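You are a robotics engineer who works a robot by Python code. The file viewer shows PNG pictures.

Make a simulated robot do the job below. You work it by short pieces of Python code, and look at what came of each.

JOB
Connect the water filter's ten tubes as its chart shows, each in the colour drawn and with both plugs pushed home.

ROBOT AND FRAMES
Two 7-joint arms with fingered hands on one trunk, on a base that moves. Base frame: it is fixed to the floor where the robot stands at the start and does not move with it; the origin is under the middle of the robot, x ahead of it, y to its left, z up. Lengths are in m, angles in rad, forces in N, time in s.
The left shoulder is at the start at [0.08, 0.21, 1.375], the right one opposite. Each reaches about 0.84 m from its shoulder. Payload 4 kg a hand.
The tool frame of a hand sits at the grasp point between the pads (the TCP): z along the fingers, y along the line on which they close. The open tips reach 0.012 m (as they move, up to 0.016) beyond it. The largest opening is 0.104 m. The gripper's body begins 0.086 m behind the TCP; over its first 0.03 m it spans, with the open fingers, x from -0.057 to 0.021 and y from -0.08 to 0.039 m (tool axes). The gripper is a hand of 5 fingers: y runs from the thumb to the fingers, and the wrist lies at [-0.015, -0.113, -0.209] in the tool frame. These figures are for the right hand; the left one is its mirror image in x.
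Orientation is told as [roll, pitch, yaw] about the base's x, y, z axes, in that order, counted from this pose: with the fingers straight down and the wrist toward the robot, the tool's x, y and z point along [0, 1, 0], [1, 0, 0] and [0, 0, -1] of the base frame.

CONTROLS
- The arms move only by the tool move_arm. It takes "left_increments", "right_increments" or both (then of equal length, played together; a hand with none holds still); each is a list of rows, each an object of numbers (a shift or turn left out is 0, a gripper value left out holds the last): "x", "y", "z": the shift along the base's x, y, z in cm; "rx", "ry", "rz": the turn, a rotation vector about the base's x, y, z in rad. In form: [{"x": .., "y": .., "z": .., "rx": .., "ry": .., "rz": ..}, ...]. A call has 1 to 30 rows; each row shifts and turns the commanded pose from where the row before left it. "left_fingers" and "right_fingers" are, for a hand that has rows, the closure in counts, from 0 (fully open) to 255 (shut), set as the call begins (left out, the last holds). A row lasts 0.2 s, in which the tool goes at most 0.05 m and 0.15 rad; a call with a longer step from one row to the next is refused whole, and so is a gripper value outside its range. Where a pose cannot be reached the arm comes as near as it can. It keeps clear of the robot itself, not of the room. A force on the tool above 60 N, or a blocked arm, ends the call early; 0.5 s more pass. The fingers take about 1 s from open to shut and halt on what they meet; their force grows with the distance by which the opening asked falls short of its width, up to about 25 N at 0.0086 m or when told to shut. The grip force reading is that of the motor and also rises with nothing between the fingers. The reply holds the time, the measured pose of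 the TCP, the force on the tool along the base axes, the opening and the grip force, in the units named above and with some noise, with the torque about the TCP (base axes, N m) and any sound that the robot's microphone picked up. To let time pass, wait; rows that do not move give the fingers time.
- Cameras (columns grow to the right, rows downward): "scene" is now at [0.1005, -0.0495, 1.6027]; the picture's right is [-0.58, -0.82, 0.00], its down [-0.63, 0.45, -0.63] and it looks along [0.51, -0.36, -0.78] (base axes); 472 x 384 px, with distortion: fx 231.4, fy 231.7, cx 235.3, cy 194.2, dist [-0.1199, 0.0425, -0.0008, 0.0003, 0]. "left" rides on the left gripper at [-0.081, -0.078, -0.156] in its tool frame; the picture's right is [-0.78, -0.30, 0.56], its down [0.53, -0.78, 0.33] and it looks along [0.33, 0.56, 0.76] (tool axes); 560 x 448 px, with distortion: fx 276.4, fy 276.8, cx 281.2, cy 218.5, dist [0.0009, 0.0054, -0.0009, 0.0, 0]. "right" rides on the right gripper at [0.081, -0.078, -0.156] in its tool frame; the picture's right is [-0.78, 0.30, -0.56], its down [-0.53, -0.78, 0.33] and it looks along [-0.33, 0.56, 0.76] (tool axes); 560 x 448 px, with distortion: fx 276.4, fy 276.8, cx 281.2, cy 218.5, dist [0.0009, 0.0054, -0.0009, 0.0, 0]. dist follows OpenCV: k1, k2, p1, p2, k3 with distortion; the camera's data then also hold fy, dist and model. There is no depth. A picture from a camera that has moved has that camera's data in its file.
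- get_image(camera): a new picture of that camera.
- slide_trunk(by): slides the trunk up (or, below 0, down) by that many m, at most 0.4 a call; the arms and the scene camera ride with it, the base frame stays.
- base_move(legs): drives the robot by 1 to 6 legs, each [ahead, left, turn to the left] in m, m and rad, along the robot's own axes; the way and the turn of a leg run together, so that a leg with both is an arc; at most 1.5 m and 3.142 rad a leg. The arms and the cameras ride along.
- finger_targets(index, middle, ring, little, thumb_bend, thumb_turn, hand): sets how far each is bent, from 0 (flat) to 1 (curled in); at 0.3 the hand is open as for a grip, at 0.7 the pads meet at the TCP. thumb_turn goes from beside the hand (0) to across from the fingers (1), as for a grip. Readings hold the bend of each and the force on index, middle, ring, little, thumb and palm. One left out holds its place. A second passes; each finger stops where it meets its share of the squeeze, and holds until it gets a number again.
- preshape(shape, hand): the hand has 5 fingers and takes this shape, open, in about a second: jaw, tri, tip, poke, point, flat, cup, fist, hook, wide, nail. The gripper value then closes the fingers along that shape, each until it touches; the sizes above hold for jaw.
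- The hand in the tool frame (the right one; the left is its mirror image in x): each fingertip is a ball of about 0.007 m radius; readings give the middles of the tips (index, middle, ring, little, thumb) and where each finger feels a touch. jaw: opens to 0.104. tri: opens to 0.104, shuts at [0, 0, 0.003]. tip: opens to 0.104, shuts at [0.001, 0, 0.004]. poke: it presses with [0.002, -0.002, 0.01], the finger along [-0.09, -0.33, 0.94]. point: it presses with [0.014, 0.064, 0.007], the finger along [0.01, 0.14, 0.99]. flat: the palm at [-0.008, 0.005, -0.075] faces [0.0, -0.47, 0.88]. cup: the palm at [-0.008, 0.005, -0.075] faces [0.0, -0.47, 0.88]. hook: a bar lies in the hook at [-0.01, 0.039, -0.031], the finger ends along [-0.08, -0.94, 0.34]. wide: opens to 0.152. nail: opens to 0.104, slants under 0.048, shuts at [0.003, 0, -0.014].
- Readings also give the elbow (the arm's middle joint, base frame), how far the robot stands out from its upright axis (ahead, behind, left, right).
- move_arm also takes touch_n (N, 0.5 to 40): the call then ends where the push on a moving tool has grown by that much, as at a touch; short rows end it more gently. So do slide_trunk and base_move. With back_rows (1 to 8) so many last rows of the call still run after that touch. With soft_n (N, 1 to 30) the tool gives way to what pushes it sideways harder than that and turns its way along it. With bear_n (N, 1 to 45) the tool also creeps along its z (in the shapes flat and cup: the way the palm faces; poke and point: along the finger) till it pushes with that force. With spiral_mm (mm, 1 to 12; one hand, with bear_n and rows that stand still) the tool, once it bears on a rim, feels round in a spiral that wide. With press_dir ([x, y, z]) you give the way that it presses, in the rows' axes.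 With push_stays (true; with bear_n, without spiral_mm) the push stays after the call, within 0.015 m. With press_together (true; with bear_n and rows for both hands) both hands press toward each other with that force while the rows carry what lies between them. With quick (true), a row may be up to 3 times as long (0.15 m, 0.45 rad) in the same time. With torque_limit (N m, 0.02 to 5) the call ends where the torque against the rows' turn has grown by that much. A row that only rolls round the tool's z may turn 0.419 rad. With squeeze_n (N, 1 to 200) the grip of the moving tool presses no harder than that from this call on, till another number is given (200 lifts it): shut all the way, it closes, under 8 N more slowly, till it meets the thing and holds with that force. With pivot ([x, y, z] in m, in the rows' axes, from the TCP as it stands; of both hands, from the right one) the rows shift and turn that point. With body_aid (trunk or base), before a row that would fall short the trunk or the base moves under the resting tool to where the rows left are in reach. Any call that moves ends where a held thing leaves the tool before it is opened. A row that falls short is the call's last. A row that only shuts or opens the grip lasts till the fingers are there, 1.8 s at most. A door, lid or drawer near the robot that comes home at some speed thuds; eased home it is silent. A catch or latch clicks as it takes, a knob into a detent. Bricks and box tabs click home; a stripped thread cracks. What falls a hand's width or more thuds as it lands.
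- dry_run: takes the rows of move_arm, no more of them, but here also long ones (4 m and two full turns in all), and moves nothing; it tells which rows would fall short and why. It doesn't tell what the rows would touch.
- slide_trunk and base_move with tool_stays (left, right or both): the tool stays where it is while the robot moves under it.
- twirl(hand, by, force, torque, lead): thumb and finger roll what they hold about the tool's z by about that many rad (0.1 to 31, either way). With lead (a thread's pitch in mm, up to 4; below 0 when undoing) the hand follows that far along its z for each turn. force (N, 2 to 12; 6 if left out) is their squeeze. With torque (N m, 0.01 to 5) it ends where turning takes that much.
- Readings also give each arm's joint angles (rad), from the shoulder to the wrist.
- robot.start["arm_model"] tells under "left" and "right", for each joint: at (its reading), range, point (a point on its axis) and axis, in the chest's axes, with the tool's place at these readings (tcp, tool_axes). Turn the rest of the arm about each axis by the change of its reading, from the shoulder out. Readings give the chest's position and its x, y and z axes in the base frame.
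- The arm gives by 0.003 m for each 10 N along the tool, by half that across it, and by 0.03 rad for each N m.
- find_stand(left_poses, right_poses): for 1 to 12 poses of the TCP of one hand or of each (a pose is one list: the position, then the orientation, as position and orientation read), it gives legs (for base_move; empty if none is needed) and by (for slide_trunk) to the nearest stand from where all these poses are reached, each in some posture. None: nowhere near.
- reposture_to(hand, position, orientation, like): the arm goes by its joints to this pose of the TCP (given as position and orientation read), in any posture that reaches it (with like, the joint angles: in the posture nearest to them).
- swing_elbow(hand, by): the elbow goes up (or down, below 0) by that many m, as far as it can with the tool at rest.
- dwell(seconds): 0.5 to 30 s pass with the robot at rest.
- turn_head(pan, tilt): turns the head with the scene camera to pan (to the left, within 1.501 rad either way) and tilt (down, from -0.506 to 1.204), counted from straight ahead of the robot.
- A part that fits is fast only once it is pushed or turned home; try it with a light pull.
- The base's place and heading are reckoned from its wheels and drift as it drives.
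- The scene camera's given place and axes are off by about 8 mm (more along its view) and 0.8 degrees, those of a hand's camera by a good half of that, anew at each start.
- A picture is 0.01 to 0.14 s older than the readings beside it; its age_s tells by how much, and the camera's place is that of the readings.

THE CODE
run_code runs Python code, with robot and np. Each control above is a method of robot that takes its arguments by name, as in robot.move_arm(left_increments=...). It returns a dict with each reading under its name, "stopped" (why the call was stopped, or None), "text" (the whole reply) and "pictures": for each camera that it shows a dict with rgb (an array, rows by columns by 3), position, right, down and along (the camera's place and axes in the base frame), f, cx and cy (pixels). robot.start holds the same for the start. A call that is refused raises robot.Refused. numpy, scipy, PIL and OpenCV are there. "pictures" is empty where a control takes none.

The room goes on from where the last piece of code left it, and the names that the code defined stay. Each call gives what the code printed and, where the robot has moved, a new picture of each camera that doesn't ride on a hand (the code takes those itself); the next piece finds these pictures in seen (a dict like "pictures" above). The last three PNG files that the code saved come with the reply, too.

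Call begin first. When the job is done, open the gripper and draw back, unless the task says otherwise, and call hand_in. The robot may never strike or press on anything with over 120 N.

Request:
begin()

```text
The code runs in /workdir/runs/start0.
time_s: 0.0
left_position: [0.4236, -0.0689, 1.0506]
left_orientation: [0.001, 0.002, 0.0]
left_wrist_force: [-0.9, -0.6, 0.1]
left_torque: [0.01, 0.03, -0.02]
left_finger_gap: 0.1039
left_grip_force: 0.1
left_shape: jaw
left_bend: [0.3, 0.3, 0.3, 0.3, 0.3, 0.97]
left_finger forces: [0.0, 0.0, 0.1, 0.1, 0.0, 0.0]
left_fingertips: [[-0.0054, 0.0582, 0.0032], [0.0112, 0.0582, 0.0037], [0.0284, 0.0603, 0.0001], [0.0436, 0.0569, -0.0192], [0.0001, -0.0595, 0.0021]]
left_joint angles: [-0.709, 0.407, -0.188, 1.702, -0.419, -1.66, 0.766]
left_elbow: [0.1578, 0.1471, 1.0916]
right_position: [0.3509, -0.3488, 1.129]
right_orientation: [0.002, 0.002, -0.001]
right_wrist_force: [-0.3, 0.0, -0.2]
right_torque: [0.04, -0.02, 0.0]
right_finger_gap: 0.1037
right_grip_force: 0.0
right_shape: jaw
right_bend: [0.3, 0.3, 0.3, 0.3, 0.3, 0.97]
right_finger forces: [0.0, 0.0, 0.0, 0.0, 0.0, 0.0]
right_fingertips: [[0.0059, 0.0584, 0.0029], [-0.0114, 0.0593, 0.0035], [-0.0274, 0.059, 0.0005], [-0.0432, 0.0573, -0.0189], [0.0005, -0.0593, 0.002]]
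right_joint angles: [0.684, 0.283, 0.112, 2.255, 0.463, -2.012, -0.485]
right_elbow: [0.1317, -0.2503, 1.082]
trunk travel left (down, up): [-0.75, 0.09]
robot x, y, heading: [-0.0017, -0.0015, 0.003]
stands out: [0.499, 0.27, 0.3, 0.413]
chest position: [0.0029, -0.0021, 1.3746]
chest axes: [[1.0, 0.0, -0.0018], [0.0, 1.0, 0.001], [0.0018, -0.001, 1.0]]
head pan, tilt: [-0.616, 0.887]
at 0 s; pictures: scene
```

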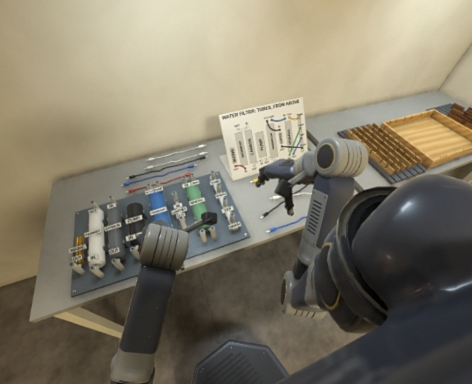

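```python
from PIL import Image
import cv2, json
print(robot.start.keys())
print(robot.start['arm_model'])
def save(p,name,scale=2):
    im=Image.fromarray(p['rgb'])
    im=im.resize((int(im.width*scale),int(im.height*scale)),Image.LANCZOS); im.save(name)
P={}
for c in ['scene','left','right']:
    r=robot.get_image(camera=c)
    P[c]=r['pictures'][c]
    print({k:v for k,v in P[c].items() if k!='rgb'})
    save(P[c],c+'.png',2)
print(r.keys())
```

```text
dict_keys(['stopped', 'text', 'time_s', 'left_position', 'left_orientation', 'left_wrist_force', 'left_torque', 'left_finger_gap', 'left_grip_force', 'left_shape', 'left_bend', 'left_finger forces', 'left_fingertips', 'left_joint angles', 'left_elbow', 'right_position', 'right_orientation', 'right_wrist_force', 'right_torque', 'right_finger_gap', 'right_grip_force', 'right_shape', 'right_bend', 'right_finger forces', 'right_fingertips', 'right_joint angles', 'right_elbow', 'trunk travel left (down, up)', 'robot x, y, heading', 'stands out', 'chest position', 'chest axes', 'head pan, tilt', 'pictures', 'arm_model'])
{'left': {'at': [-0.70808, 0.40631, -0.18902, 1.701, -0.41818, -1.66051, 0.7655], 'range': [[-1.8675, 1.8675], [-1.15192, 2.16421], [-2.56563, 2.56563], [0.03491, 2.56563], [-2.86234, 2.86234], [-2.00713, 2.00713], [-3.00197, 3.00197]], 'point': [[0.0775, 0.2115, 0.07], [0.0776, 0.2114, 0.0], [0.1047, 0.1882, -0.0826], [0.1569, 0.1486, -0.2831], [0.1992, 0.0894, -0.2174], [0.305, -0.0513, -0.1142], [0.3472, -0.0513, -0.17]], 'axis': [[-0.0018, 0.001, 1.0], [-0.6504, -0.7596, -0.0004], [-0.3018, 0.258, 0.9178], [-0.7698, -0.6339, -0.075], [-0.5185, 0.6895, -0.5058], [-0.5523, -0.7216, -0.4175], [-0.6038, 0.0008, 0.7972]], 'slides': [False, False, False, False, False, False, False], 'tcp': [0.419, -0.0665, -0.3231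], 'tool_axes': [[-0.0001, 1.0, -0.0011], [1.0, 0.0001, 0.0024], [0.0024, -0.0011, -1.0]]}, 'right': {'at': [0.68434, 0.28362, 0.11188, 2.25514, 0.46251, -2.01167, -0.48607], 'range': [[-1.8675, 1.8675], [-1.15192, 2.16421], [-2.56563, 2.56563], [0.03491, 2.56563], [-2.86234, 2.86234], [-2.00713, 2.00713], [-3.00197, 3.00197]], 'point': [[0.0775, -0.2085, 0.0704], [0.0776, -0.2086, 0.0004], [0.0972, -0.2246, -0.0859], [0.1298, -0.2482, -0.293], [0.1544, -0.2772, -0.2026], [0.2318, -0.3632, -0.0346], [0.2741, -0.3633, -0.0904]], 'axis': [[0.0018, -0.001, -1.0], [-0.6322, -0.7748, -0.0003], [0.2185, -0.1779, -0.9595], [-0.7112, -0.7022, -0.0318], [0.3796, -0.4217, 0.8234], [-0.3725, -0.8844, -0.2812], [0.6038, -0.0009, -0.7971]], 'slides': [False, False, False, False, False, False, False], 'tcp': [0.3458, -0.3484, -0.2436], 'tool_axes': [[0.0002, 1.0, -0.001], [1.0, -0.0002, 0.0025], [0.0025, -0.001, -1.0]]}}
{'position': array([ 0.1005, -0.0495,  1.6027]), 'right': array([-5.781e-01, -8.159e-01,  2.000e-04]), 'down': array([-0.633 ,  0.4484, -0.631 ]), 'along': array([ 0.5148, -0.3649, -0.7758]), 'f': 231.4, 'cx': 235.3, 'cy': 194.2, 'fy': 231.7, 'dist': array([-0.1199,  0.0425, -0.0008,  0.0003,  0.    ]), 'model': 'radial', 'age_s': 0.054}
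{'position': array([ 0.3465, -0.1492,  1.2067]), 'right': array([-0.2987, -0.775 , -0.557 ]), 'down': array([-0.7769,  0.5363, -0.3296]), 'along': array([ 0.5541,  0.3343, -0.7623]), 'f': 276.4, 'cx': 281.2, 'cy': 218.5, 'fy': 276.8, 'dist': array([ 0.0009,  0.0054, -0.0009,  0.    ,  0.    ]), 'model': 'radial', 'age_s': 0.039}
{'position': array([ 0.274 , -0.2696,  1.2861]), 'right': array([ 0.297 , -0.7769,  0.5553]), 'down': array([-0.7775, -0.5343, -0.3316]), 'along': array([ 0.5542, -0.3332, -0.7627]), 'f': 276.4, 'cx': 281.2, 'cy': 218.5, 'fy': 276.8, 'dist': array([ 0.0009,  0.0054, -0.0009,  0.    ,  0.    ]), 'model': 'radial', 'age_s': 0.044}
dict_keys(['stopped', 'text', 'taken', 'pictures'])
at 0 s; pictures: scene.png, left.png, right.png
```

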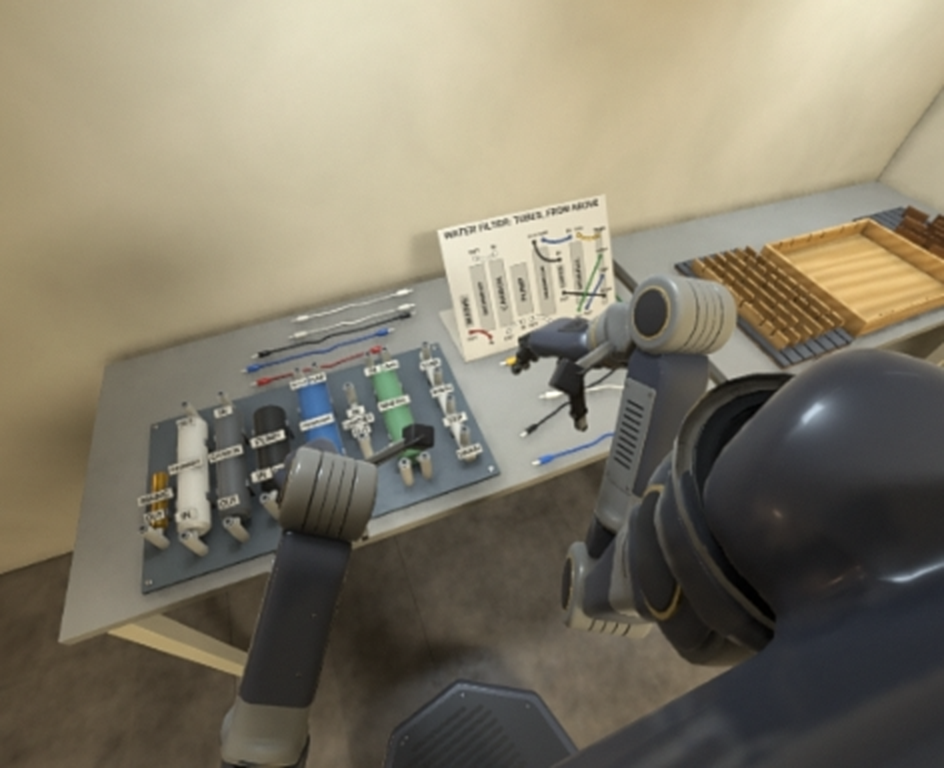

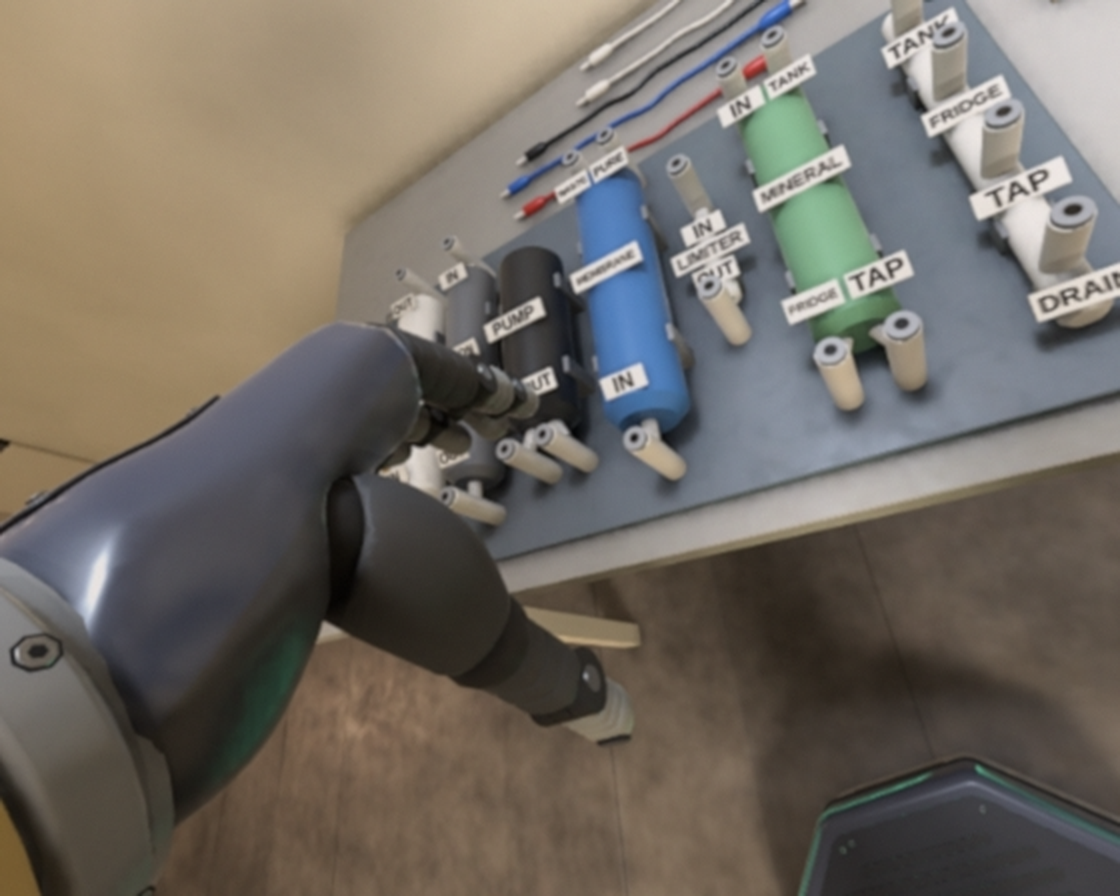

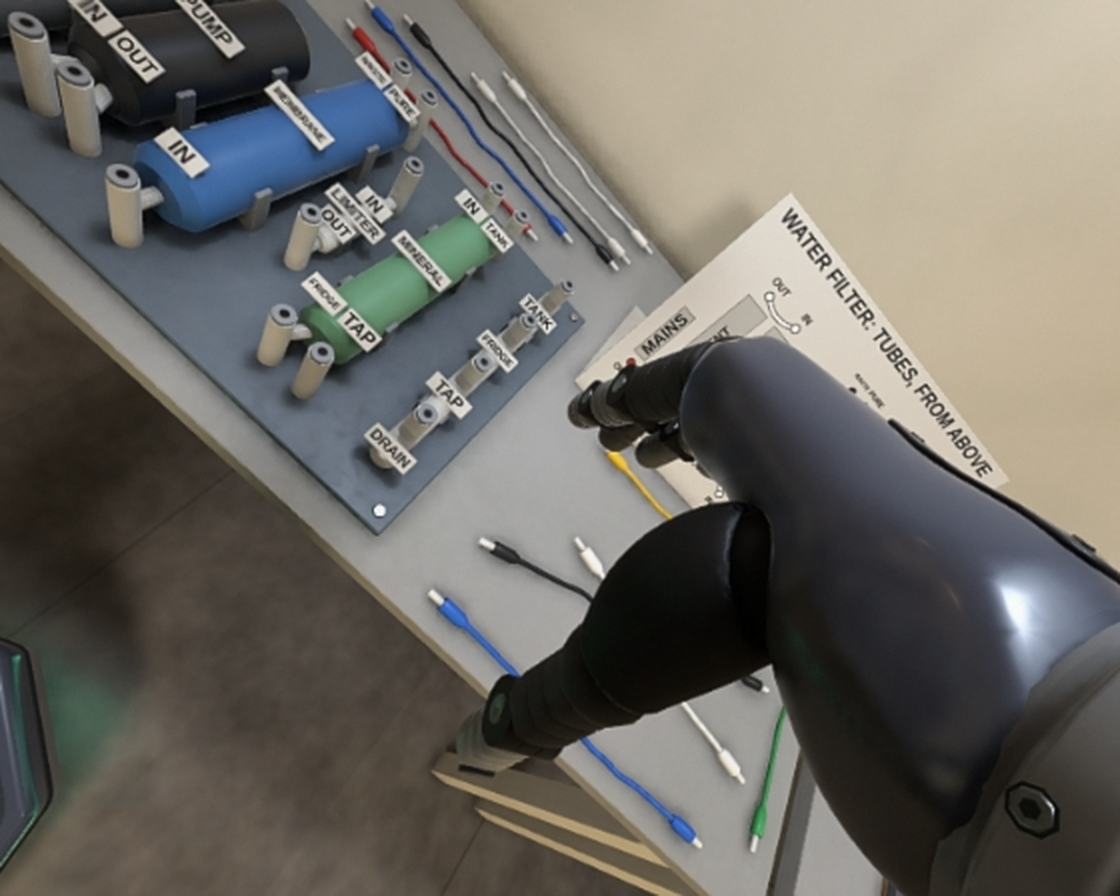

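```python
from scipy.spatial.transform import Rotation as Rot
import time
R0=np.array([[0,1,0],[1,0,0],[0,0,-1.]]).T
def ori2R(o): return Rot.from_euler('xyz',o).as_matrix()@R0
def R2ori(R): return Rot.from_matrix(R@R0.T).as_euler('xyz')
def Kof(p): return np.array([[p['f'],0,p['cx']],[0,p['fy'],p['cy']],[0,0,1]])
def Rc(p): return np.array([p['right'],p['down'],p['along']]).T
def ray(p,uv):
    n=cv2.undistortPoints(np.array([[uv]],float),Kof(p),np.array(p['dist']))[0,0]
    d=Rc(p)@np.array([n[0],n[1],1]); return np.array(p['position']),d/np.linalg.norm(d)
def proj(p,X):
    X=np.atleast_2d(X); Xc=(X-p['position'])@np.linalg.inv(Rc(p)).T
    uv,_=cv2.projectPoints(Xc.astype(float),np.zeros(3),np.zeros(3),Kof(p),np.array(p['dist'])); return uv[:,0]
def onz(p,uv,z):
    o,d=ray(p,uv); return o+d*(z-o[2])/d[2]
def tri(obs):
    A=np.zeros((3,3));b=np.zeros(3);rs=[]
    for p,uv in obs:
        o,d=ray(p,uv);M=np.eye(3)-np.outer(d,d);A+=M;b+=M@o;rs.append((o,M))
    X=np.linalg.solve(A,b); return X,[float(np.linalg.norm(M@(X-o))) for o,M in rs]
np.set_printoptions(precision=4,suppress=True,linewidth=150)
L,Rr,S=P['left'],P['right'],P['scene']
h=lambda a,b:(a/2-.25,b/2-.25)
for n,l,r in [('memIN',(637,439),(123,175)),('fridge',(832,352),(282,314)),('tap',(903,325),(320,353)),('drain',(1073,212),(427,413)),('limIN',(679,164),(413,165)),('redL',(516,217),(348,20)),('pumpout',(549,432),(76,73))]:
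    print(n,tri([(L,h(*l)),(Rr,h(*r))]))
print(tri([(S,h(491,468)),(Rr,h(379,511))]))
print(tri([(S,h(606,196)),(Rr,h(1008,484))]),tri([(S,h(436,229)),(Rr,h(791,193))]),tri([(S,h(465,361)),(Rr,h(577,381))]))
```

```text
memIN (array([ 0.5531, -0.0543,  0.8642]), [0.002318857808517043, 0.002318857808517024])
fridge (array([ 0.5264, -0.192 ,  0.8665]), [0.0027899183375623663, 0.0027899183375621043])
tap (array([ 0.5165, -0.2306,  0.8653]), [0.003356642830144258, 0.00335664283014448])
drain (array([ 0.523 , -0.3268,  0.8633]), [0.002228110414467495, 0.0022281104144675217])
limIN (array([ 0.7473, -0.1923,  0.8747]), [0.002748803546486329, 0.002748803546486359])
redL (array([ 0.9687, -0.0191,  0.7943]), [0.002982488731176887, 0.0029824887311767673])
pumpout (array([0.5894, 0.0009, 0.8845]), [0.0026421506560786226, 0.002642150656078431])
(array([ 0.4433, -0.3398,  0.8086]), [0.00022793595894026424, 0.00022793595894039686])
(array([ 0.7402, -0.8993,  1.0688]), [0.007593411887126897, 0.007593411887126792]) (array([ 0.8729, -0.5095,  1.0557]), [0.006063557886003985, 0.006063557886003818]) (array([ 0.742 , -0.4865,  0.7615]), [0.002523315048348749, 0.0025233150483486787])
at 0 s; pictures: none, as the robot has not moved
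```

```python
ST=dict(robot.start)
def upd(r):
    for k,v in r.items():
        if k not in('pictures',): ST[k]=v
    return r
def pos(h): return np.array(ST[h+'_position'])
def Rof(h): return ori2R(ST[h+'_orientation'])
def rows_to(p0,Ra,p1,Rb,step=0.04,rstep=0.12,n=None):
    dp=np.array(p1)-p0; rv=Rot.from_matrix(Rb@Ra.T).as_rotvec()
    if n is None: n=max(1,int(np.ceil(max(np.linalg.norm(dp)/step,np.linalg.norm(rv)/rstep))))
    return [dict(x=float(dp[0]/n*100),y=float(dp[1]/n*100),z=float(dp[2]/n*100),rx=float(rv[0]/n),ry=float(rv[1]/n),rz=float(rv[2]/n)) for _ in range(n)]
def mv(h,rows,**kw):
    r=upd(robot.move_arm(**{h+'_increments':rows},**kw))
    if r['stopped']: print('STOPPED',r['stopped'])
    return r
def goto(h,p,R=None,step=0.04,rstep=0.12,**kw):
    if R is None: R=Rof(h)
    rows=rows_to(pos(h),Rof(h),p,R,step,rstep)
    for i in range(0,len(rows),30):
        r=mv(h,rows[i:i+30],**kw)
        if r['stopped']: break
    e=pos(h)-p; er=Rot.from_matrix(Rof(h)@R.T).as_rotvec()
    if np.linalg.norm(e)>0.003 or np.linalg.norm(er)>0.03: print('goto err',h,e,er)
    return r
def dry(h,p,R):
    rows=rows_to(pos(h),Rof(h),p,R,0.1,0.3)
    return robot.dry_run(**{h+'_increments':rows})['text']
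def img(c):
    return robot.get_image(camera=c)['pictures'][c]
print(dry('right',np.array([0.42,-0.68,1.03]),ori2R([0,0,-0.35])))
r=goto('right',np.array([0.42,-0.68,1.03]),ori2R([0,0,-0.35]))
print(r['text'])
p=img('right');save(p,'right.png',2)
```

```text
every row is in reach
right fingertips at the last pose, as now bent (base frame): [[0.474, -0.695, 1.028], [0.469, -0.711, 1.027], [0.464, -0.727, 1.031], [0.457, -0.741, 1.05], [0.362, -0.661, 1.029]]
goto err right [-0.0025 -0.0015  0.0009] [-0.0042 -0.0027 -0.    ]
time_s: 3.0
left_position: [0.4235, -0.0689, 1.0507]
left_orientation: [0.001, 0.002, 0.0]
left_wrist_force: [0.2, 0.0, -0.6]
left_torque: [-0.02, 0.0, 0.01]
left_finger_gap: 0.1039
left_grip_force: 0.0
left_shape: jaw
left_bend: [0.3, 0.3, 0.3, 0.3, 0.3, 0.97]
left_finger forces: [0.0, 0.1, 0.0, 0.0, 0.1, 0.0]
left_fingertips: [[-0.0054, 0.0582, 0.0032], [0.0112, 0.0582, 0.0037], [0.0284, 0.0603, 0.0001], [0.0436, 0.0569, -0.0192], [0.0001, -0.0595, 0.0021]]
left_joint angles: [-0.707, 0.405, -0.188, 1.705, -0.417, -1.662, 0.763]
left_elbow: [0.1582, 0.1463, 1.0921]
right_position: [0.4175, -0.6815, 1.0309]
right_orientation: [-0.003, -0.004, -0.35]
right_wrist_force: [0.6, -0.1, -0.4]
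right_torque: [0.0, 0.0, -0.01]
right_finger_gap: 0.1033
right_grip_force: 0.0
right_shape: jaw
right_bend: [0.3, 0.3, 0.3, 0.3, 0.3, 0.97]
right_finger forces: [0.0, 0.1, 0.0, 0.1, 0.0, 0.0]
right_fingertips: [[0.0059, 0.0584, 0.0029], [-0.0114, 0.0593, 0.0035], [-0.0274, 0.059, 0.0005], [-0.0432, 0.0573, -0.0189], [0.0005, -0.0593, 0.002]]
right_joint angles: [0.993, 0.84, 0.234, 0.956, 0.302, -1.333, -0.846]
right_elbow: [0.2017, -0.3817, 1.1617]
right joints allow a turn about the tool's z of: [2.269, -0.698]
trunk travel left (down, up): [-0.75, 0.09]
robot x, y, heading: [-0.0017, -0.0015, 0.003]
stands out: [0.499, 0.27, 0.298, 0.751]
chest position: [0.0018, -0.0019, 1.3751]
chest axes: [[1.0, 0.0, -0.002], [0.0, 1.0, 0.0019], [0.002, -0.0019, 1.0]]
head pan, tilt: [-0.616, 0.887]
at 3 s; pictures: scene, right.png
```

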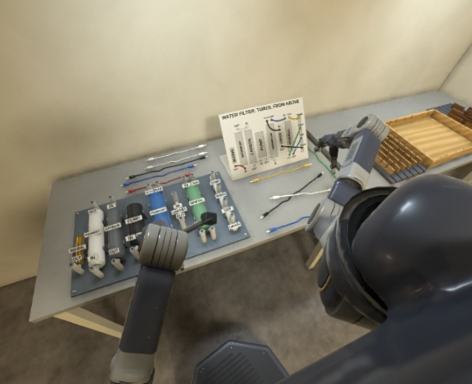

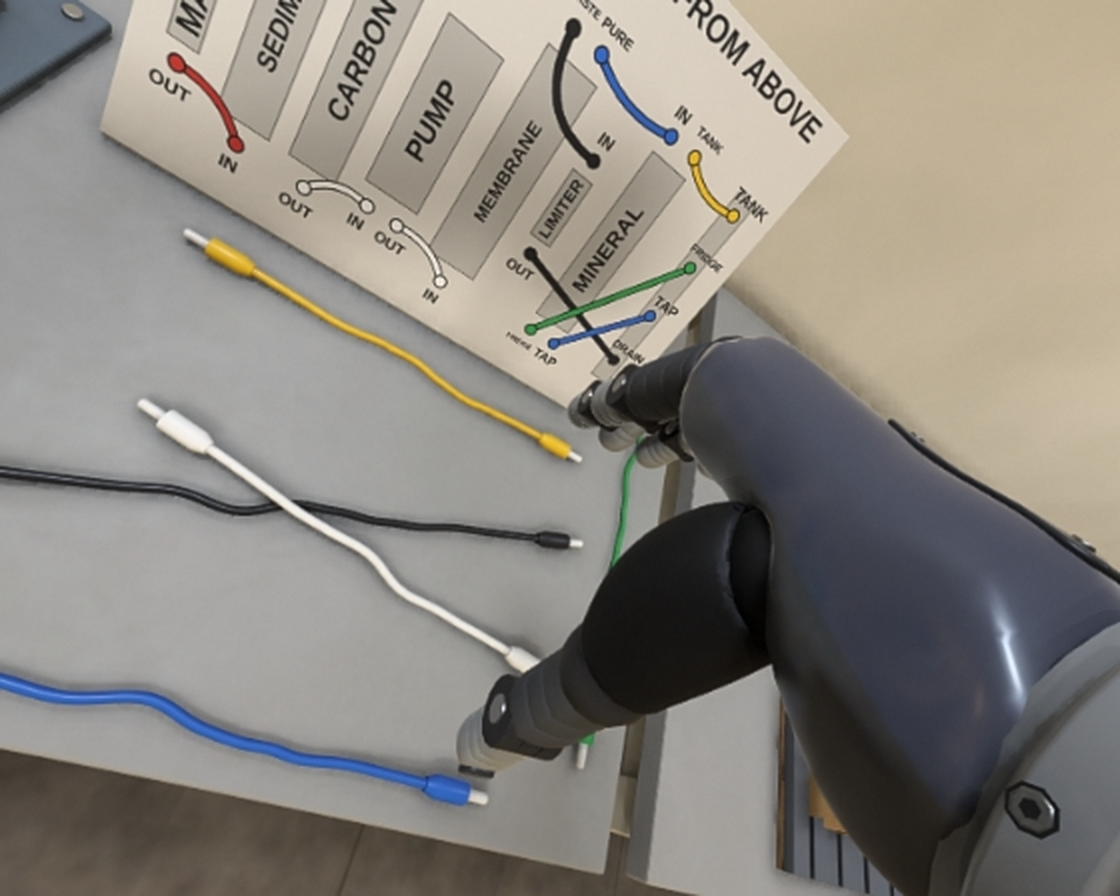

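```python
PIC={'r0':P['right'],'l0':P['left'],'s0':P['scene'],'r1':p}
r=goto('right',np.array([0.47,-0.66,1.05]),ori2R([0.1,-0.3,-0.3]))
p=img('right');PIC['r2']=p;save(p,'right.png',2.5)
print(dry('left',np.array([0.42,0.30,1.10]),ori2R([0,0,0.0])))
r=goto('left',np.array([0.42,0.30,1.10]),ori2R([0,0,0.0]))
p=img('left');PIC['l1']=p;save(p,'left.png',2)
p=img('scene');PIC['s1']=p;save(p,'scene.png',3)
```

```text
every row is in reach
left fingertips at the last pose, as now bent (base frame): [[0.476, 0.295, 1.097], [0.477, 0.312, 1.096], [0.478, 0.329, 1.1], [0.475, 0.344, 1.119], [0.359, 0.301, 1.098]]
at 8 s; pictures: scene, right.png, left.png, scene.png
```

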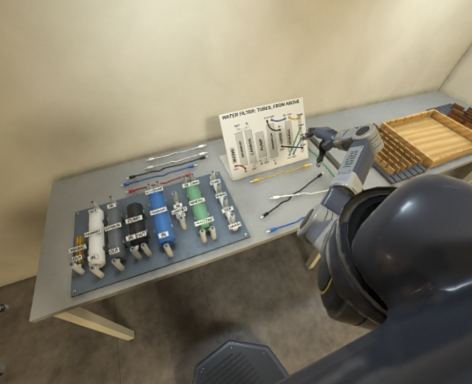

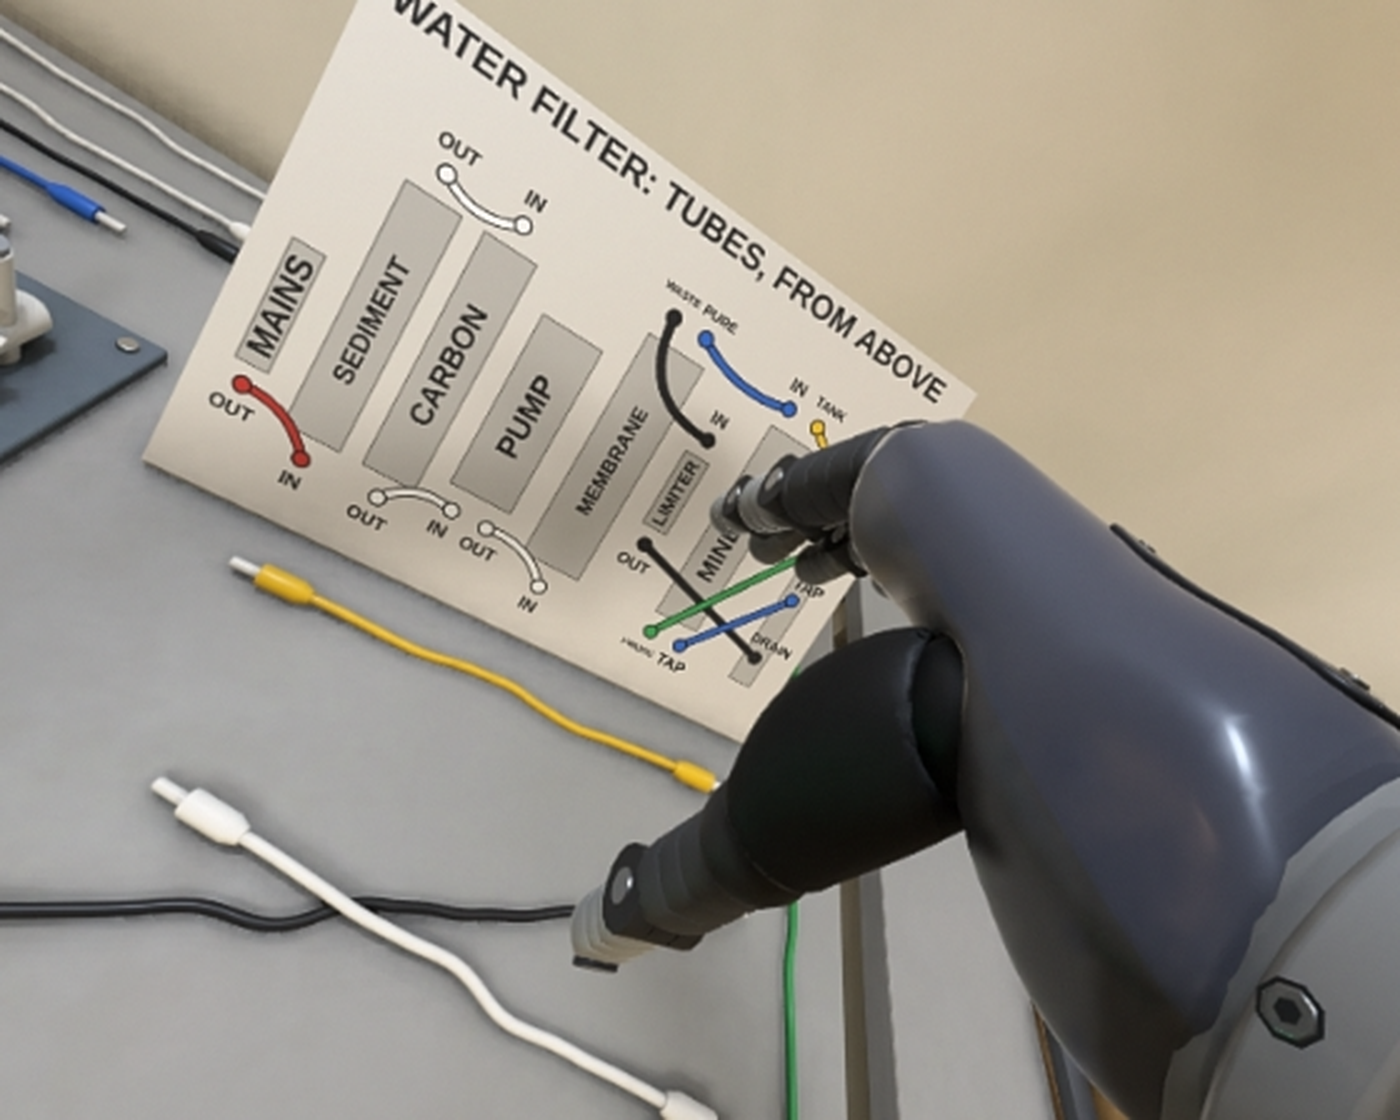

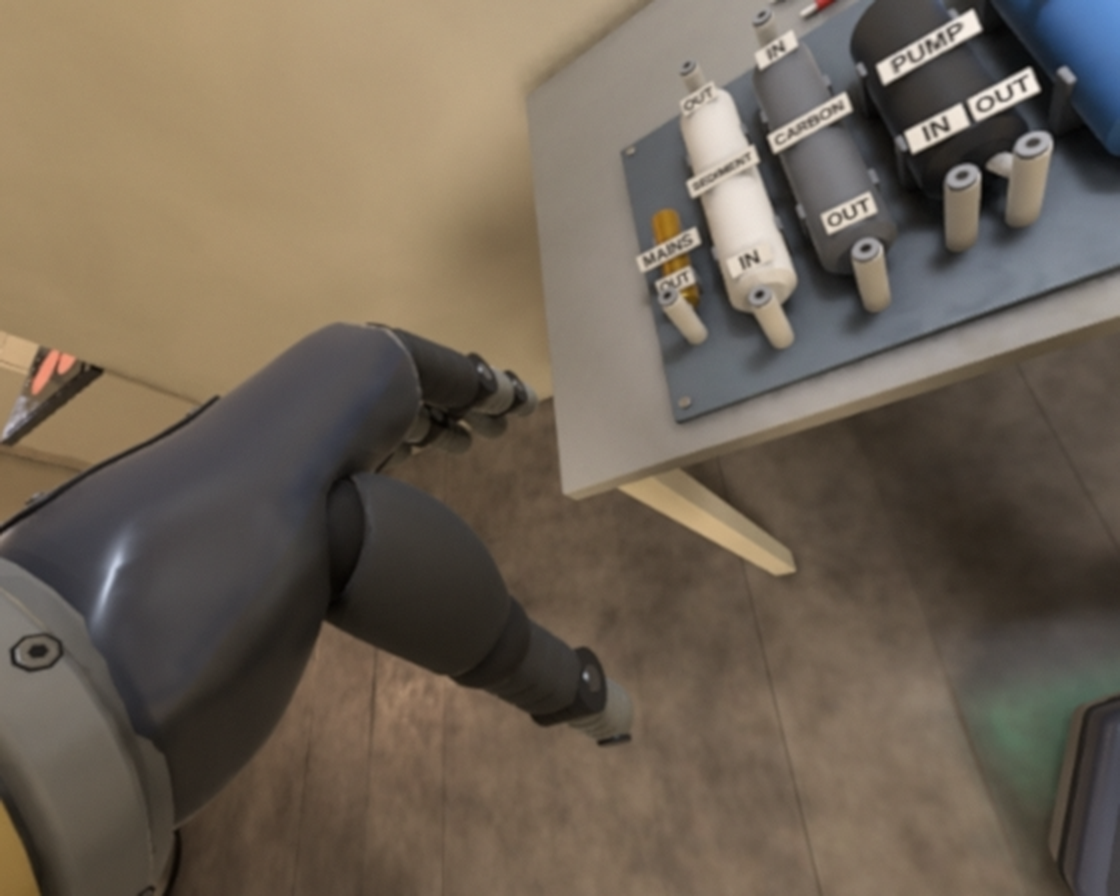

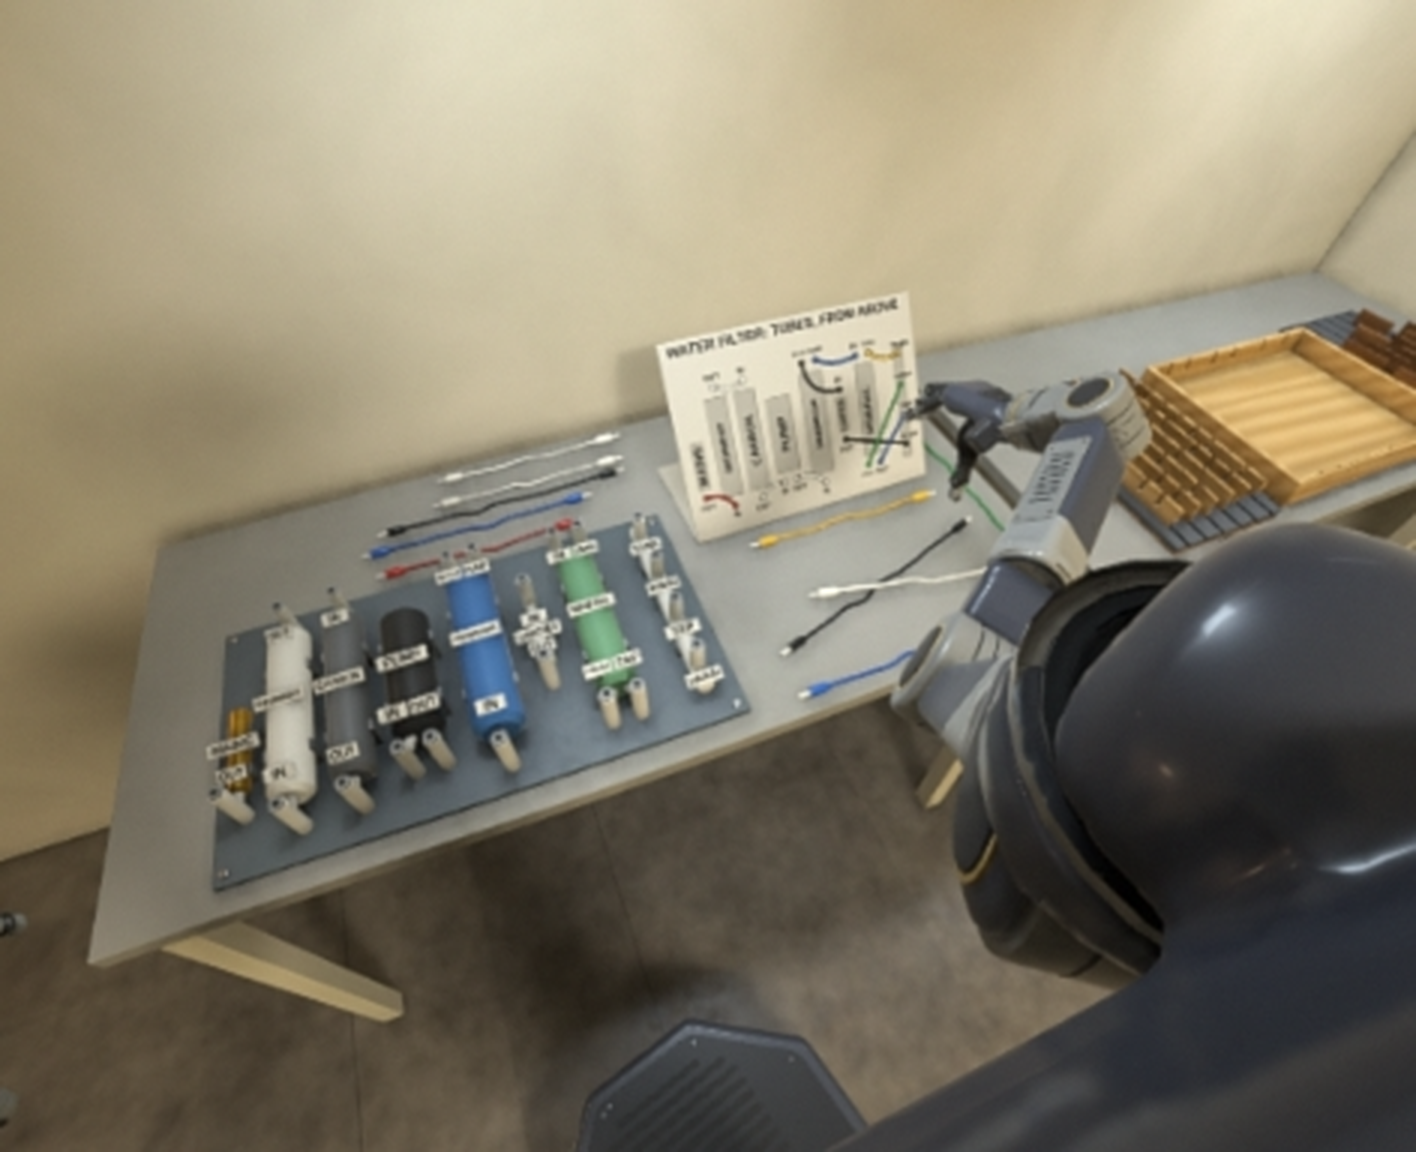

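```python
import os
print(os.cpu_count())
S=PIC['s1'];h3=lambda a,b:((a+.5)/3-.5,(b+.5)/3-.5)
for n,uv in [('tabNL',(91,962)),('tabFL',(161,543)),('tabN',(880,692)),('bNL',(214,889)),('bNR',(749,711)),('bFR',(658,512)),('bFL',(226,634)),('chL',(697,541)),('chR',(926,474)),('chLB',(657,467)),('tabF',(660,421))]:
    print(n,onz(S,h3(*uv),0.79))
for n,a,b in [('w1',(434,480),(620,436)),('w2',(432,505),(624,458)),('bk',(376,535),(624,470)),('bl',(361,556),(593,495)),('red',(376,576),(583,522)),('ye',(750,546),(935,493)),('bk2',(781,654),(971,519))]:
    A=onz(S,h3(*a),0.795);B=onz(S,h3(*b),0.795);print(n,A,B,np.linalg.norm(A-B))
p=PIC['r0']
for n,a,b in [('bl2',(430,592),(701,846)),('w3',(576,539),(744,782)),('bk2',(479,541),(768,692)),('red',(348,20),(537,239)),('bl',(366,1),(572,242)),('bk',(405,16),(618,269)),('w2',(473,73),(628,263)),('w1',(504,72),(652,252))]:
    A=onz(p,h(*a),0.795);B=onz(p,h(*b),0.795);print(n,A,B,np.linalg.norm(A-B))
print(tri([(PIC['r1'],h(185,232)),(PIC['r2'],(231/2.5,561/2.5)),(S,h3(750,546))]))
print(tri([(PIC['r1'],h(140,402)),(PIC['r2'],(154/2.5,783/2.5)),(PIC['r0'],h(576,539))]))
```

```text
2
tabNL [0.5931 0.4403 0.79  ]
tabFL [1.2469 0.2738 0.79  ]
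tabN [ 0.3509 -0.5135  0.79  ]
bNL [0.5974 0.3065 0.79  ]
bNR [ 0.4315 -0.3519  0.79  ]
bFR [ 0.8107 -0.4536  0.79  ]
bFL [0.9767 0.2134 0.79  ]
chL [ 0.7202 -0.4691  0.79  ]
chR [ 0.6197 -0.8897  0.79  ]
chLB [ 0.9055 -0.5124  0.79  ]
tabF [ 1.0117 -0.5869  0.79  ]
w1 [ 1.102  -0.1747  0.795 ] [ 1.0117 -0.5003  0.795 ] 0.33791248974373433
w2 [ 1.0439 -0.1491  0.795 ] [ 0.9547 -0.4748  0.795 ] 0.3377304340751585
bk [ 1.0328 -0.0463  0.795 ] [ 0.9274 -0.4585  0.795 ] 0.42548894449159663
bl [ 1.0019 -0.011   0.795 ] [ 0.9039 -0.3837  0.795 ] 0.385388681362722
red [ 0.946  -0.0181  0.795 ] [ 0.858  -0.3394  0.795 ] 0.3331550633988349
ye [ 0.6596 -0.5284  0.795 ] [ 0.5741 -0.8615  0.795 ] 0.3438656683735304
bk2 [ 0.4745 -0.4405  0.795 ] [ 0.4964 -0.8651  0.795 ] 0.42520210914751544
bl2 [ 0.4059 -0.4164  0.795 ] [ 0.305  -0.7903  0.795 ] 0.3873044909493432
w3 [ 0.5277 -0.5421  0.795 ] [ 0.3785 -0.8435  0.795 ] 0.336344717523069
bk2 [ 0.4705 -0.4399  0.795 ] [ 0.4864 -0.8701  0.795 ] 0.4304707044906222
red [ 0.9629 -0.0216  0.795 ] [ 0.8742 -0.3469  0.795 ] 0.3372134471033937
bl [ 1.017  -0.0162  0.795 ] [ 0.9169 -0.3911  0.795 ] 0.3880398739881824
bk [ 1.0507 -0.055   0.795 ] [ 0.9381 -0.4705  0.795 ] 0.4304838061096991
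w2 [ 1.0598 -0.1587  0.795 ] [ 0.9647 -0.4819  0.795 ] 0.33691983424926253
w1 [ 1.1157 -0.1874  0.795 ] [ 1.0271 -0.5137  0.795 ] 0.3380930519413608
(array([ 0.6537, -0.524 ,  0.8019]), [0.0009938916826330157, 0.001811884381099287, 0.0009457345314240359])
(array([ 0.5212, -0.5334,  0.8108]), [0.0019253646160764023, 0.00045158000591782595, 0.0014742424490664173])
at 8 s; pictures: none, as the robot has not moved
```

```python
r=goto('right',np.array([0.42,-0.35,1.10]),ori2R([0,0,0]))
Z=lambda n=1:[dict(x=0.0) for _ in range(n)]
def grip(h,c,n=1,**kw): return mv(h,Z(n),**{h+'_fingers':int(c)},**kw)
ims=[]
for sh in ['tip','tri','nail']:
    r=upd(robot.preshape(shape=sh,hand='right'))
    for c in [0,128,180,220,255]:
        r=grip('right',c,3)
        print(sh,c,r['right_finger_gap'],r['right_fingertips'],r['right_bend'])
        if c in(128,220): ims.append(img('right')['rgb'])
Image.fromarray(np.vstack([np.hstack(ims[0::2]),np.hstack(ims[1::2])])).save('a.png')
```

```text
tip 0 0.1039 [[0.0013, 0.0582, 0.0021], [-0.0082, -0.003, -0.0474], [-0.0249, -0.0071, -0.0556], [-0.0365, -0.008, -0.0614], [-0.0005, -0.0602, 0.0027]] [0.3, 0.93, 0.95, 0.96, 0.3, 0.97]
tip 128 0.0491 [[0.0003, 0.0318, 0.0043], [-0.0084, -0.0038, -0.0468], [-0.0249, -0.0071, -0.0556], [-0.0369, -0.0079, -0.0609], [-0.0002, -0.0342, 0.0031]] [0.5, 0.93, 0.95, 0.96, 0.55, 1.0]
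tip 180 0.0279 [[-0.0002, 0.0217, 0.0045], [-0.0084, -0.0038, -0.0468], [-0.0249, -0.0071, -0.0556], [-0.0362, -0.0072, -0.0612], [-0.0002, -0.0228, 0.0036]] [0.58, 0.93, 0.95, 0.96, 0.6, 1.0]
tip 220 0.0121 [[0.002, 0.0135, 0.0042], [-0.0084, -0.0038, -0.0468], [-0.0249, -0.0071, -0.0556], [-0.0355, -0.0075, -0.0623], [-0.0004, -0.0148, 0.0031]] [0.64, 0.93, 0.95, 0.96, 0.66, 1.0]
tip 255 0.0002 [[0.0023, 0.0026, 0.0043], [-0.008, -0.0038, -0.0535], [-0.0254, -0.0069, -0.0611], [-0.0357, -0.0083, -0.0667], [-0.0035, -0.003, 0.0025]] [0.7, 0.97, 0.99, 1.0, 0.7, 1.0]
tri 0 0.103 [[0.0091, 0.057, 0.0033], [-0.0091, 0.0588, 0.004], [-0.0247, -0.0071, -0.055], [-0.037, -0.0091, -0.0615], [0.0002, -0.0591, 0.0018]] [0.31, 0.3, 0.95, 0.96, 0.3, 0.97]
tri 128 0.0515 [[0.0081, 0.0327, 0.0037], [-0.0087, 0.0325, 0.0048], [-0.0247, -0.0071, -0.055], [-0.0358, -0.0092, -0.0617], [-0.0004, -0.0341, 0.0032]] [0.5, 0.5, 0.95, 0.96, 0.5, 1.0]
tri 180 0.0283 [[0.0082, 0.0225, 0.0034], [-0.0093, 0.0219, 0.0041], [-0.0247, -0.0071, -0.055], [-0.0361, -0.008, -0.0615], [0.0006, -0.0234, 0.0034]] [0.58, 0.58, 0.95, 0.96, 0.59, 1.0]
tri 220 0.0138 [[0.0087, 0.0126, 0.0043], [-0.009, 0.0142, 0.0044], [-0.0265, -0.0069, -0.0564], [-0.0375, -0.0083, -0.0628], [-0.0002, -0.0147, 0.002]] [0.65, 0.65, 0.95, 0.96, 0.64, 1.0]
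tri 255 0.0 [[0.0094, 0.0008, 0.0034], [-0.0091, 0.0013, 0.0032], [-0.0259, -0.007, -0.0602], [-0.0358, -0.008, -0.0666], [0.001, -0.0011, 0.0007]] [0.71, 0.72, 0.98, 0.99, 0.74, 1.0]
nail 0 0.0976 [[-0.0002, 0.0577, 0.0022], [-0.0095, -0.0042, -0.0467], [-0.0257, -0.0071, -0.0542], [-0.0361, -0.0075, -0.0627], [-0.0001, -0.0585, 0.0023]] [0.31, 0.93, 0.95, 0.96, 0.3, 0.97]
nail 128 0.0526 [[0.0012, 0.0306, -0.0111], [-0.0095, -0.0042, -0.0467], [-0.0241, -0.007, -0.0559], [-0.0361, -0.0075, -0.0627], [0.0006, -0.0324, -0.0114]] [0.58, 0.93, 0.95, 0.96, 0.38, 1.0]
nail 180 0.0304 [[0.0014, 0.0226, -0.0129], [-0.0095, -0.0042, -0.0467], [-0.025, -0.0074, -0.0552], [-0.0361, -0.0075, -0.0627], [0.0022, -0.0232, -0.014]] [0.7, 0.93, 0.95, 0.96, 0.5, 1.0]
nail 220 0.0144 [[0.0024, 0.0134, -0.0146], [-0.0095, -0.0042, -0.0467], [-0.025, -0.0074, -0.0552], [-0.0361, -0.0075, -0.0627], [0.0031, -0.0153, -0.0149]] [0.73, 0.93, 0.95, 0.96, 0.5, 1.0]
nail 255 0.0001 [[0.0043, 0.0031, -0.0143], [-0.0078, -0.0039, -0.0492], [-0.0257, -0.0073, -0.0564], [-0.0359, -0.0082, -0.0638], [0.003, -0.0065, -0.0152]] [0.77, 0.94, 0.96, 0.98, 0.51, 1.0]
at 35 s; pictures: scene, a.png
```

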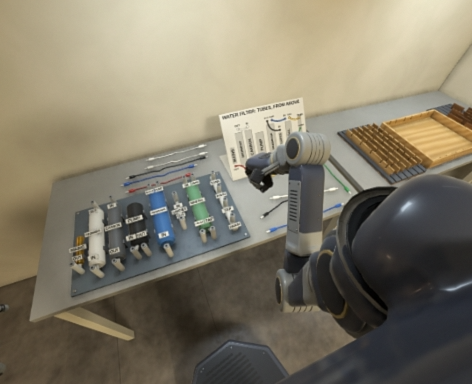

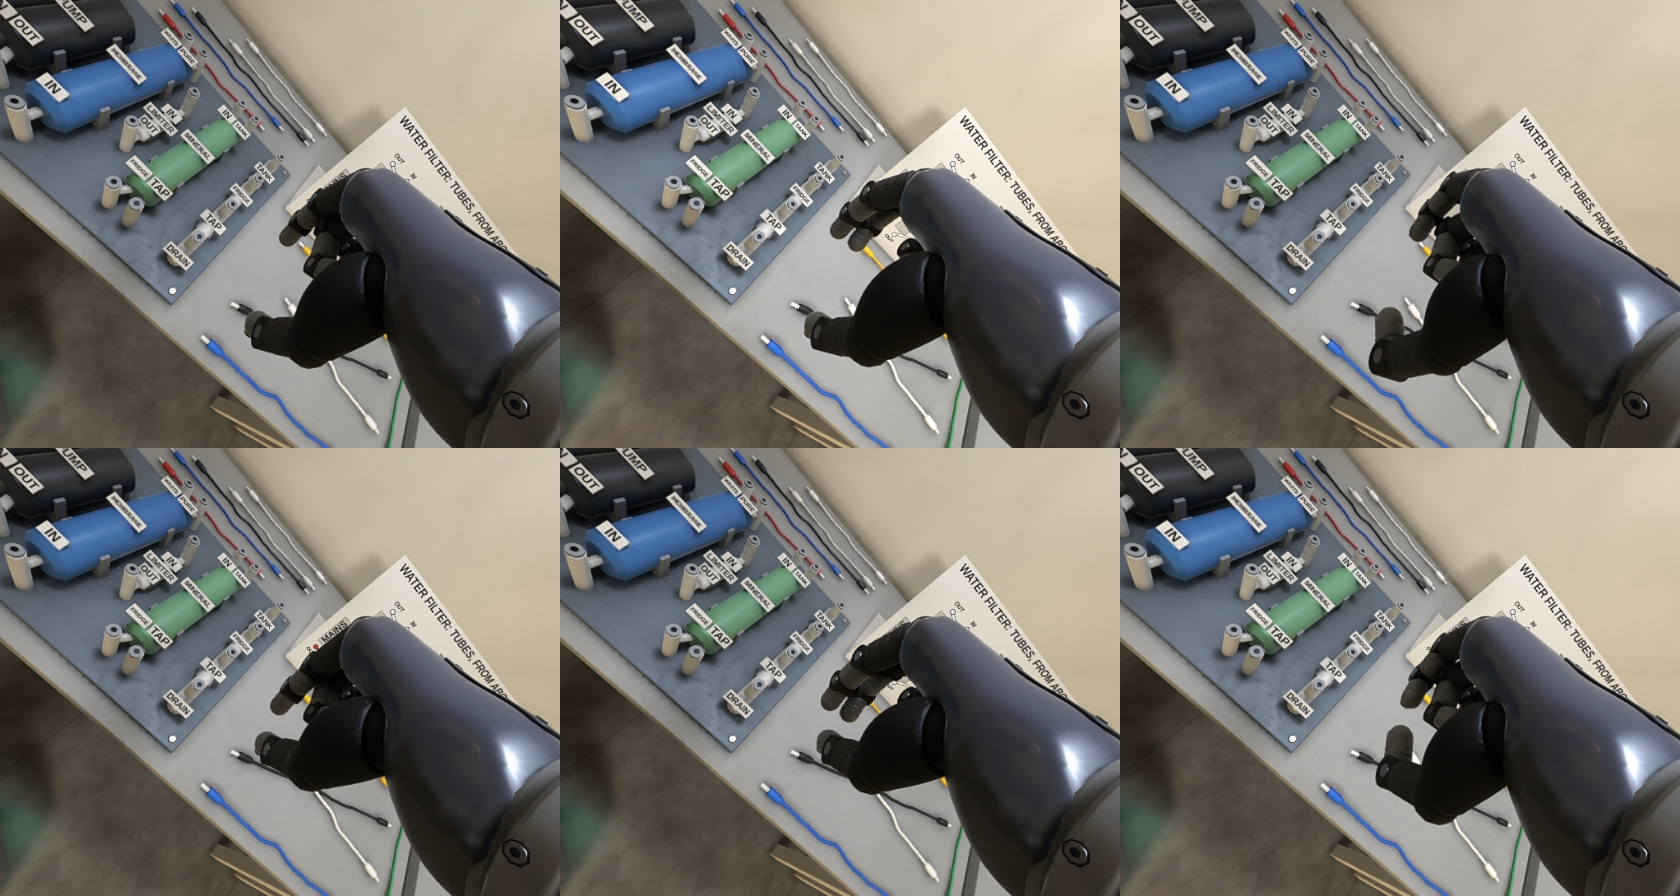

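```python
r=upd(robot.turn_head(pan=0.0,tilt=1.2))
p=img('scene');save(p,'scene.png',2);PIC['s2']=p
Rt=ori2R([0.0,0.55,-1.9])
print(dry('left',np.array([0.35,0.32,1.05]),Rt))
Rt=ori2R([0.0,0.2,-1.6])
print(dry('left',np.array([0.35,0.32,1.05]),Rt))
Rt=ori2R([-0.6,0.7,-0.3])
print(dry('left',np.array([0.35,0.32,1.05]),Rt))
```

```text
every row is in reach
left fingertips at the last pose, as now bent (base frame): [[0.328, 0.277, 1.017], [0.344, 0.271, 1.016], [0.359, 0.263, 1.019], [0.371, 0.251, 1.037], [0.366, 0.369, 1.079]]
every row is in reach
left fingertips at the last pose, as now bent (base frame): [[0.341, 0.265, 1.036], [0.358, 0.263, 1.035], [0.375, 0.261, 1.039], [0.39, 0.26, 1.058], [0.35, 0.379, 1.06]]
every row is in reach
left fingertips at the last pose, as now bent (base frame): [[0.39, 0.301, 1.014], [0.388, 0.316, 1.005], [0.39, 0.332, 1.0], [0.399, 0.354, 1.007], [0.304, 0.333, 1.087]]
at 36 s; pictures: scene, scene.png
```

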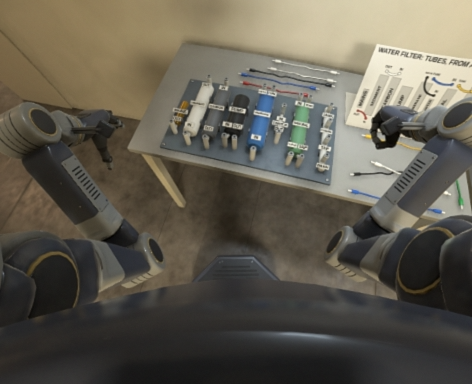

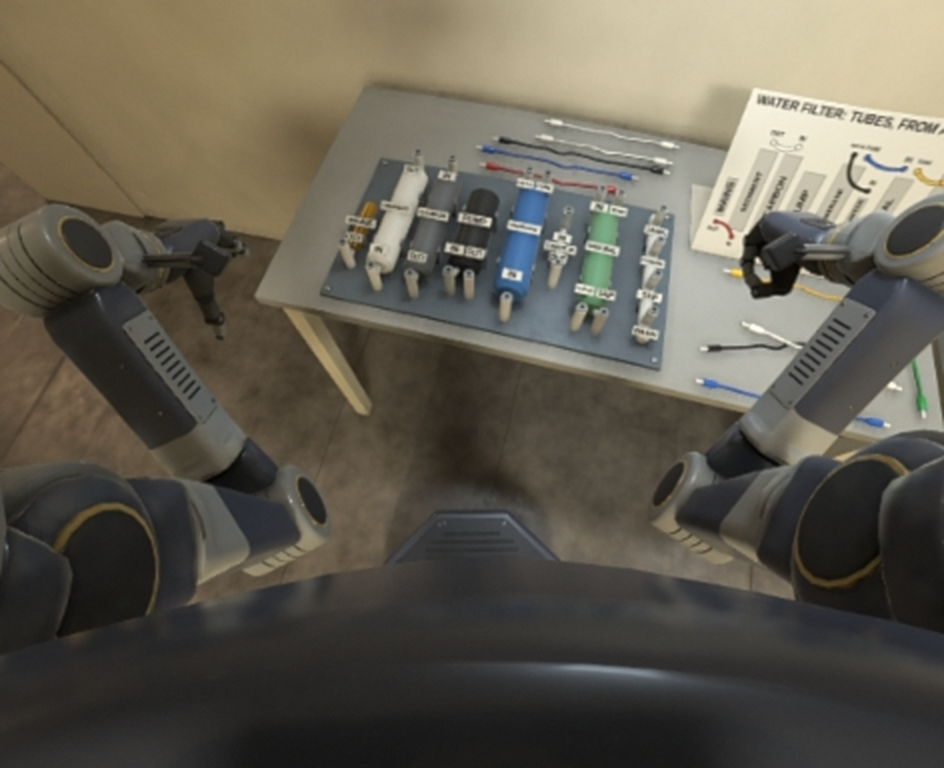

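```python
r=upd(robot.preshape(shape='tip',hand='right'));grip('right',215,3)
r=goto('left',np.array([0.40,0.32,1.05]),ori2R([-0.6,0.3,-1.7]))
p=img('left');save(p,'left.png',2);PIC['l2']=p
print(r['text'])
```

```text
time_s: 43.3
left_position: [0.4003, 0.3205, 1.05]
left_orientation: [-0.601, 0.299, -1.698]
left_wrist_force: [-0.5, -0.4, 0.1]
left_torque: [0.0, 0.01, -0.01]
left_finger_gap: 0.1039
left_grip_force: 0.1
left_shape: jaw
left_bend: [0.3, 0.3, 0.3, 0.3, 0.3, 0.97]
left_finger forces: [0.0, 0.0, 0.1, 0.0, 0.1, 0.0]
left_fingertips: [[-0.0054, 0.0582, 0.0032], [0.0112, 0.0582, 0.0037], [0.0284, 0.0603, 0.0001], [0.0436, 0.0569, -0.0192], [0.0001, -0.0595, 0.0021]]
left_joint angles: [0.855, 1.107, -1.304, 1.056, 1.484, -2.018, -1.173]
left_elbow: [0.2396, 0.4242, 1.2348]
right_position: [0.4196, -0.3485, 1.1019]
right_orientation: [-0.001, -0.002, -0.002]
right_wrist_force: [-0.3, 0.2, -0.1]
right_torque: [-0.01, 0.03, -0.01]
right_finger_gap: 0.0185
right_grip_force: 0.0
right_shape: tip
right_bend: [0.64, 0.93, 0.95, 0.96, 0.63, 1.0]
right_finger forces: [0.0, 0.0, 0.0, 0.1, 0.0, 0.1]
right_fingertips: [[0.0005, 0.0153, 0.004], [-0.0085, -0.0041, -0.0468], [-0.0252, -0.0076, -0.0543], [-0.0361, -0.0088, -0.0621], [0.0, -0.0154, 0.0025]]
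right_joint angles: [0.529, 0.316, 0.089, 2.046, 0.34, -1.796, -0.449]
right_elbow: [0.1458, -0.2466, 1.0813]
left joints allow a turn about the tool's z of: [0.698, -3.665]
trunk travel left (down, up): [-0.75, 0.09]
robot x, y, heading: [-0.0017, -0.0015, 0.003]
stands out: [0.589, 0.27, 0.496, 0.412]
chest position: [0.0031, 0.0005, 1.3759]
chest axes: [[1.0, 0.0, -0.0024], [0.0, 1.0, -0.0003], [0.0024, 0.0003, 1.0]]
head pan, tilt: [0.002, 1.201]
at 43 s; pictures: scene, left.png
```

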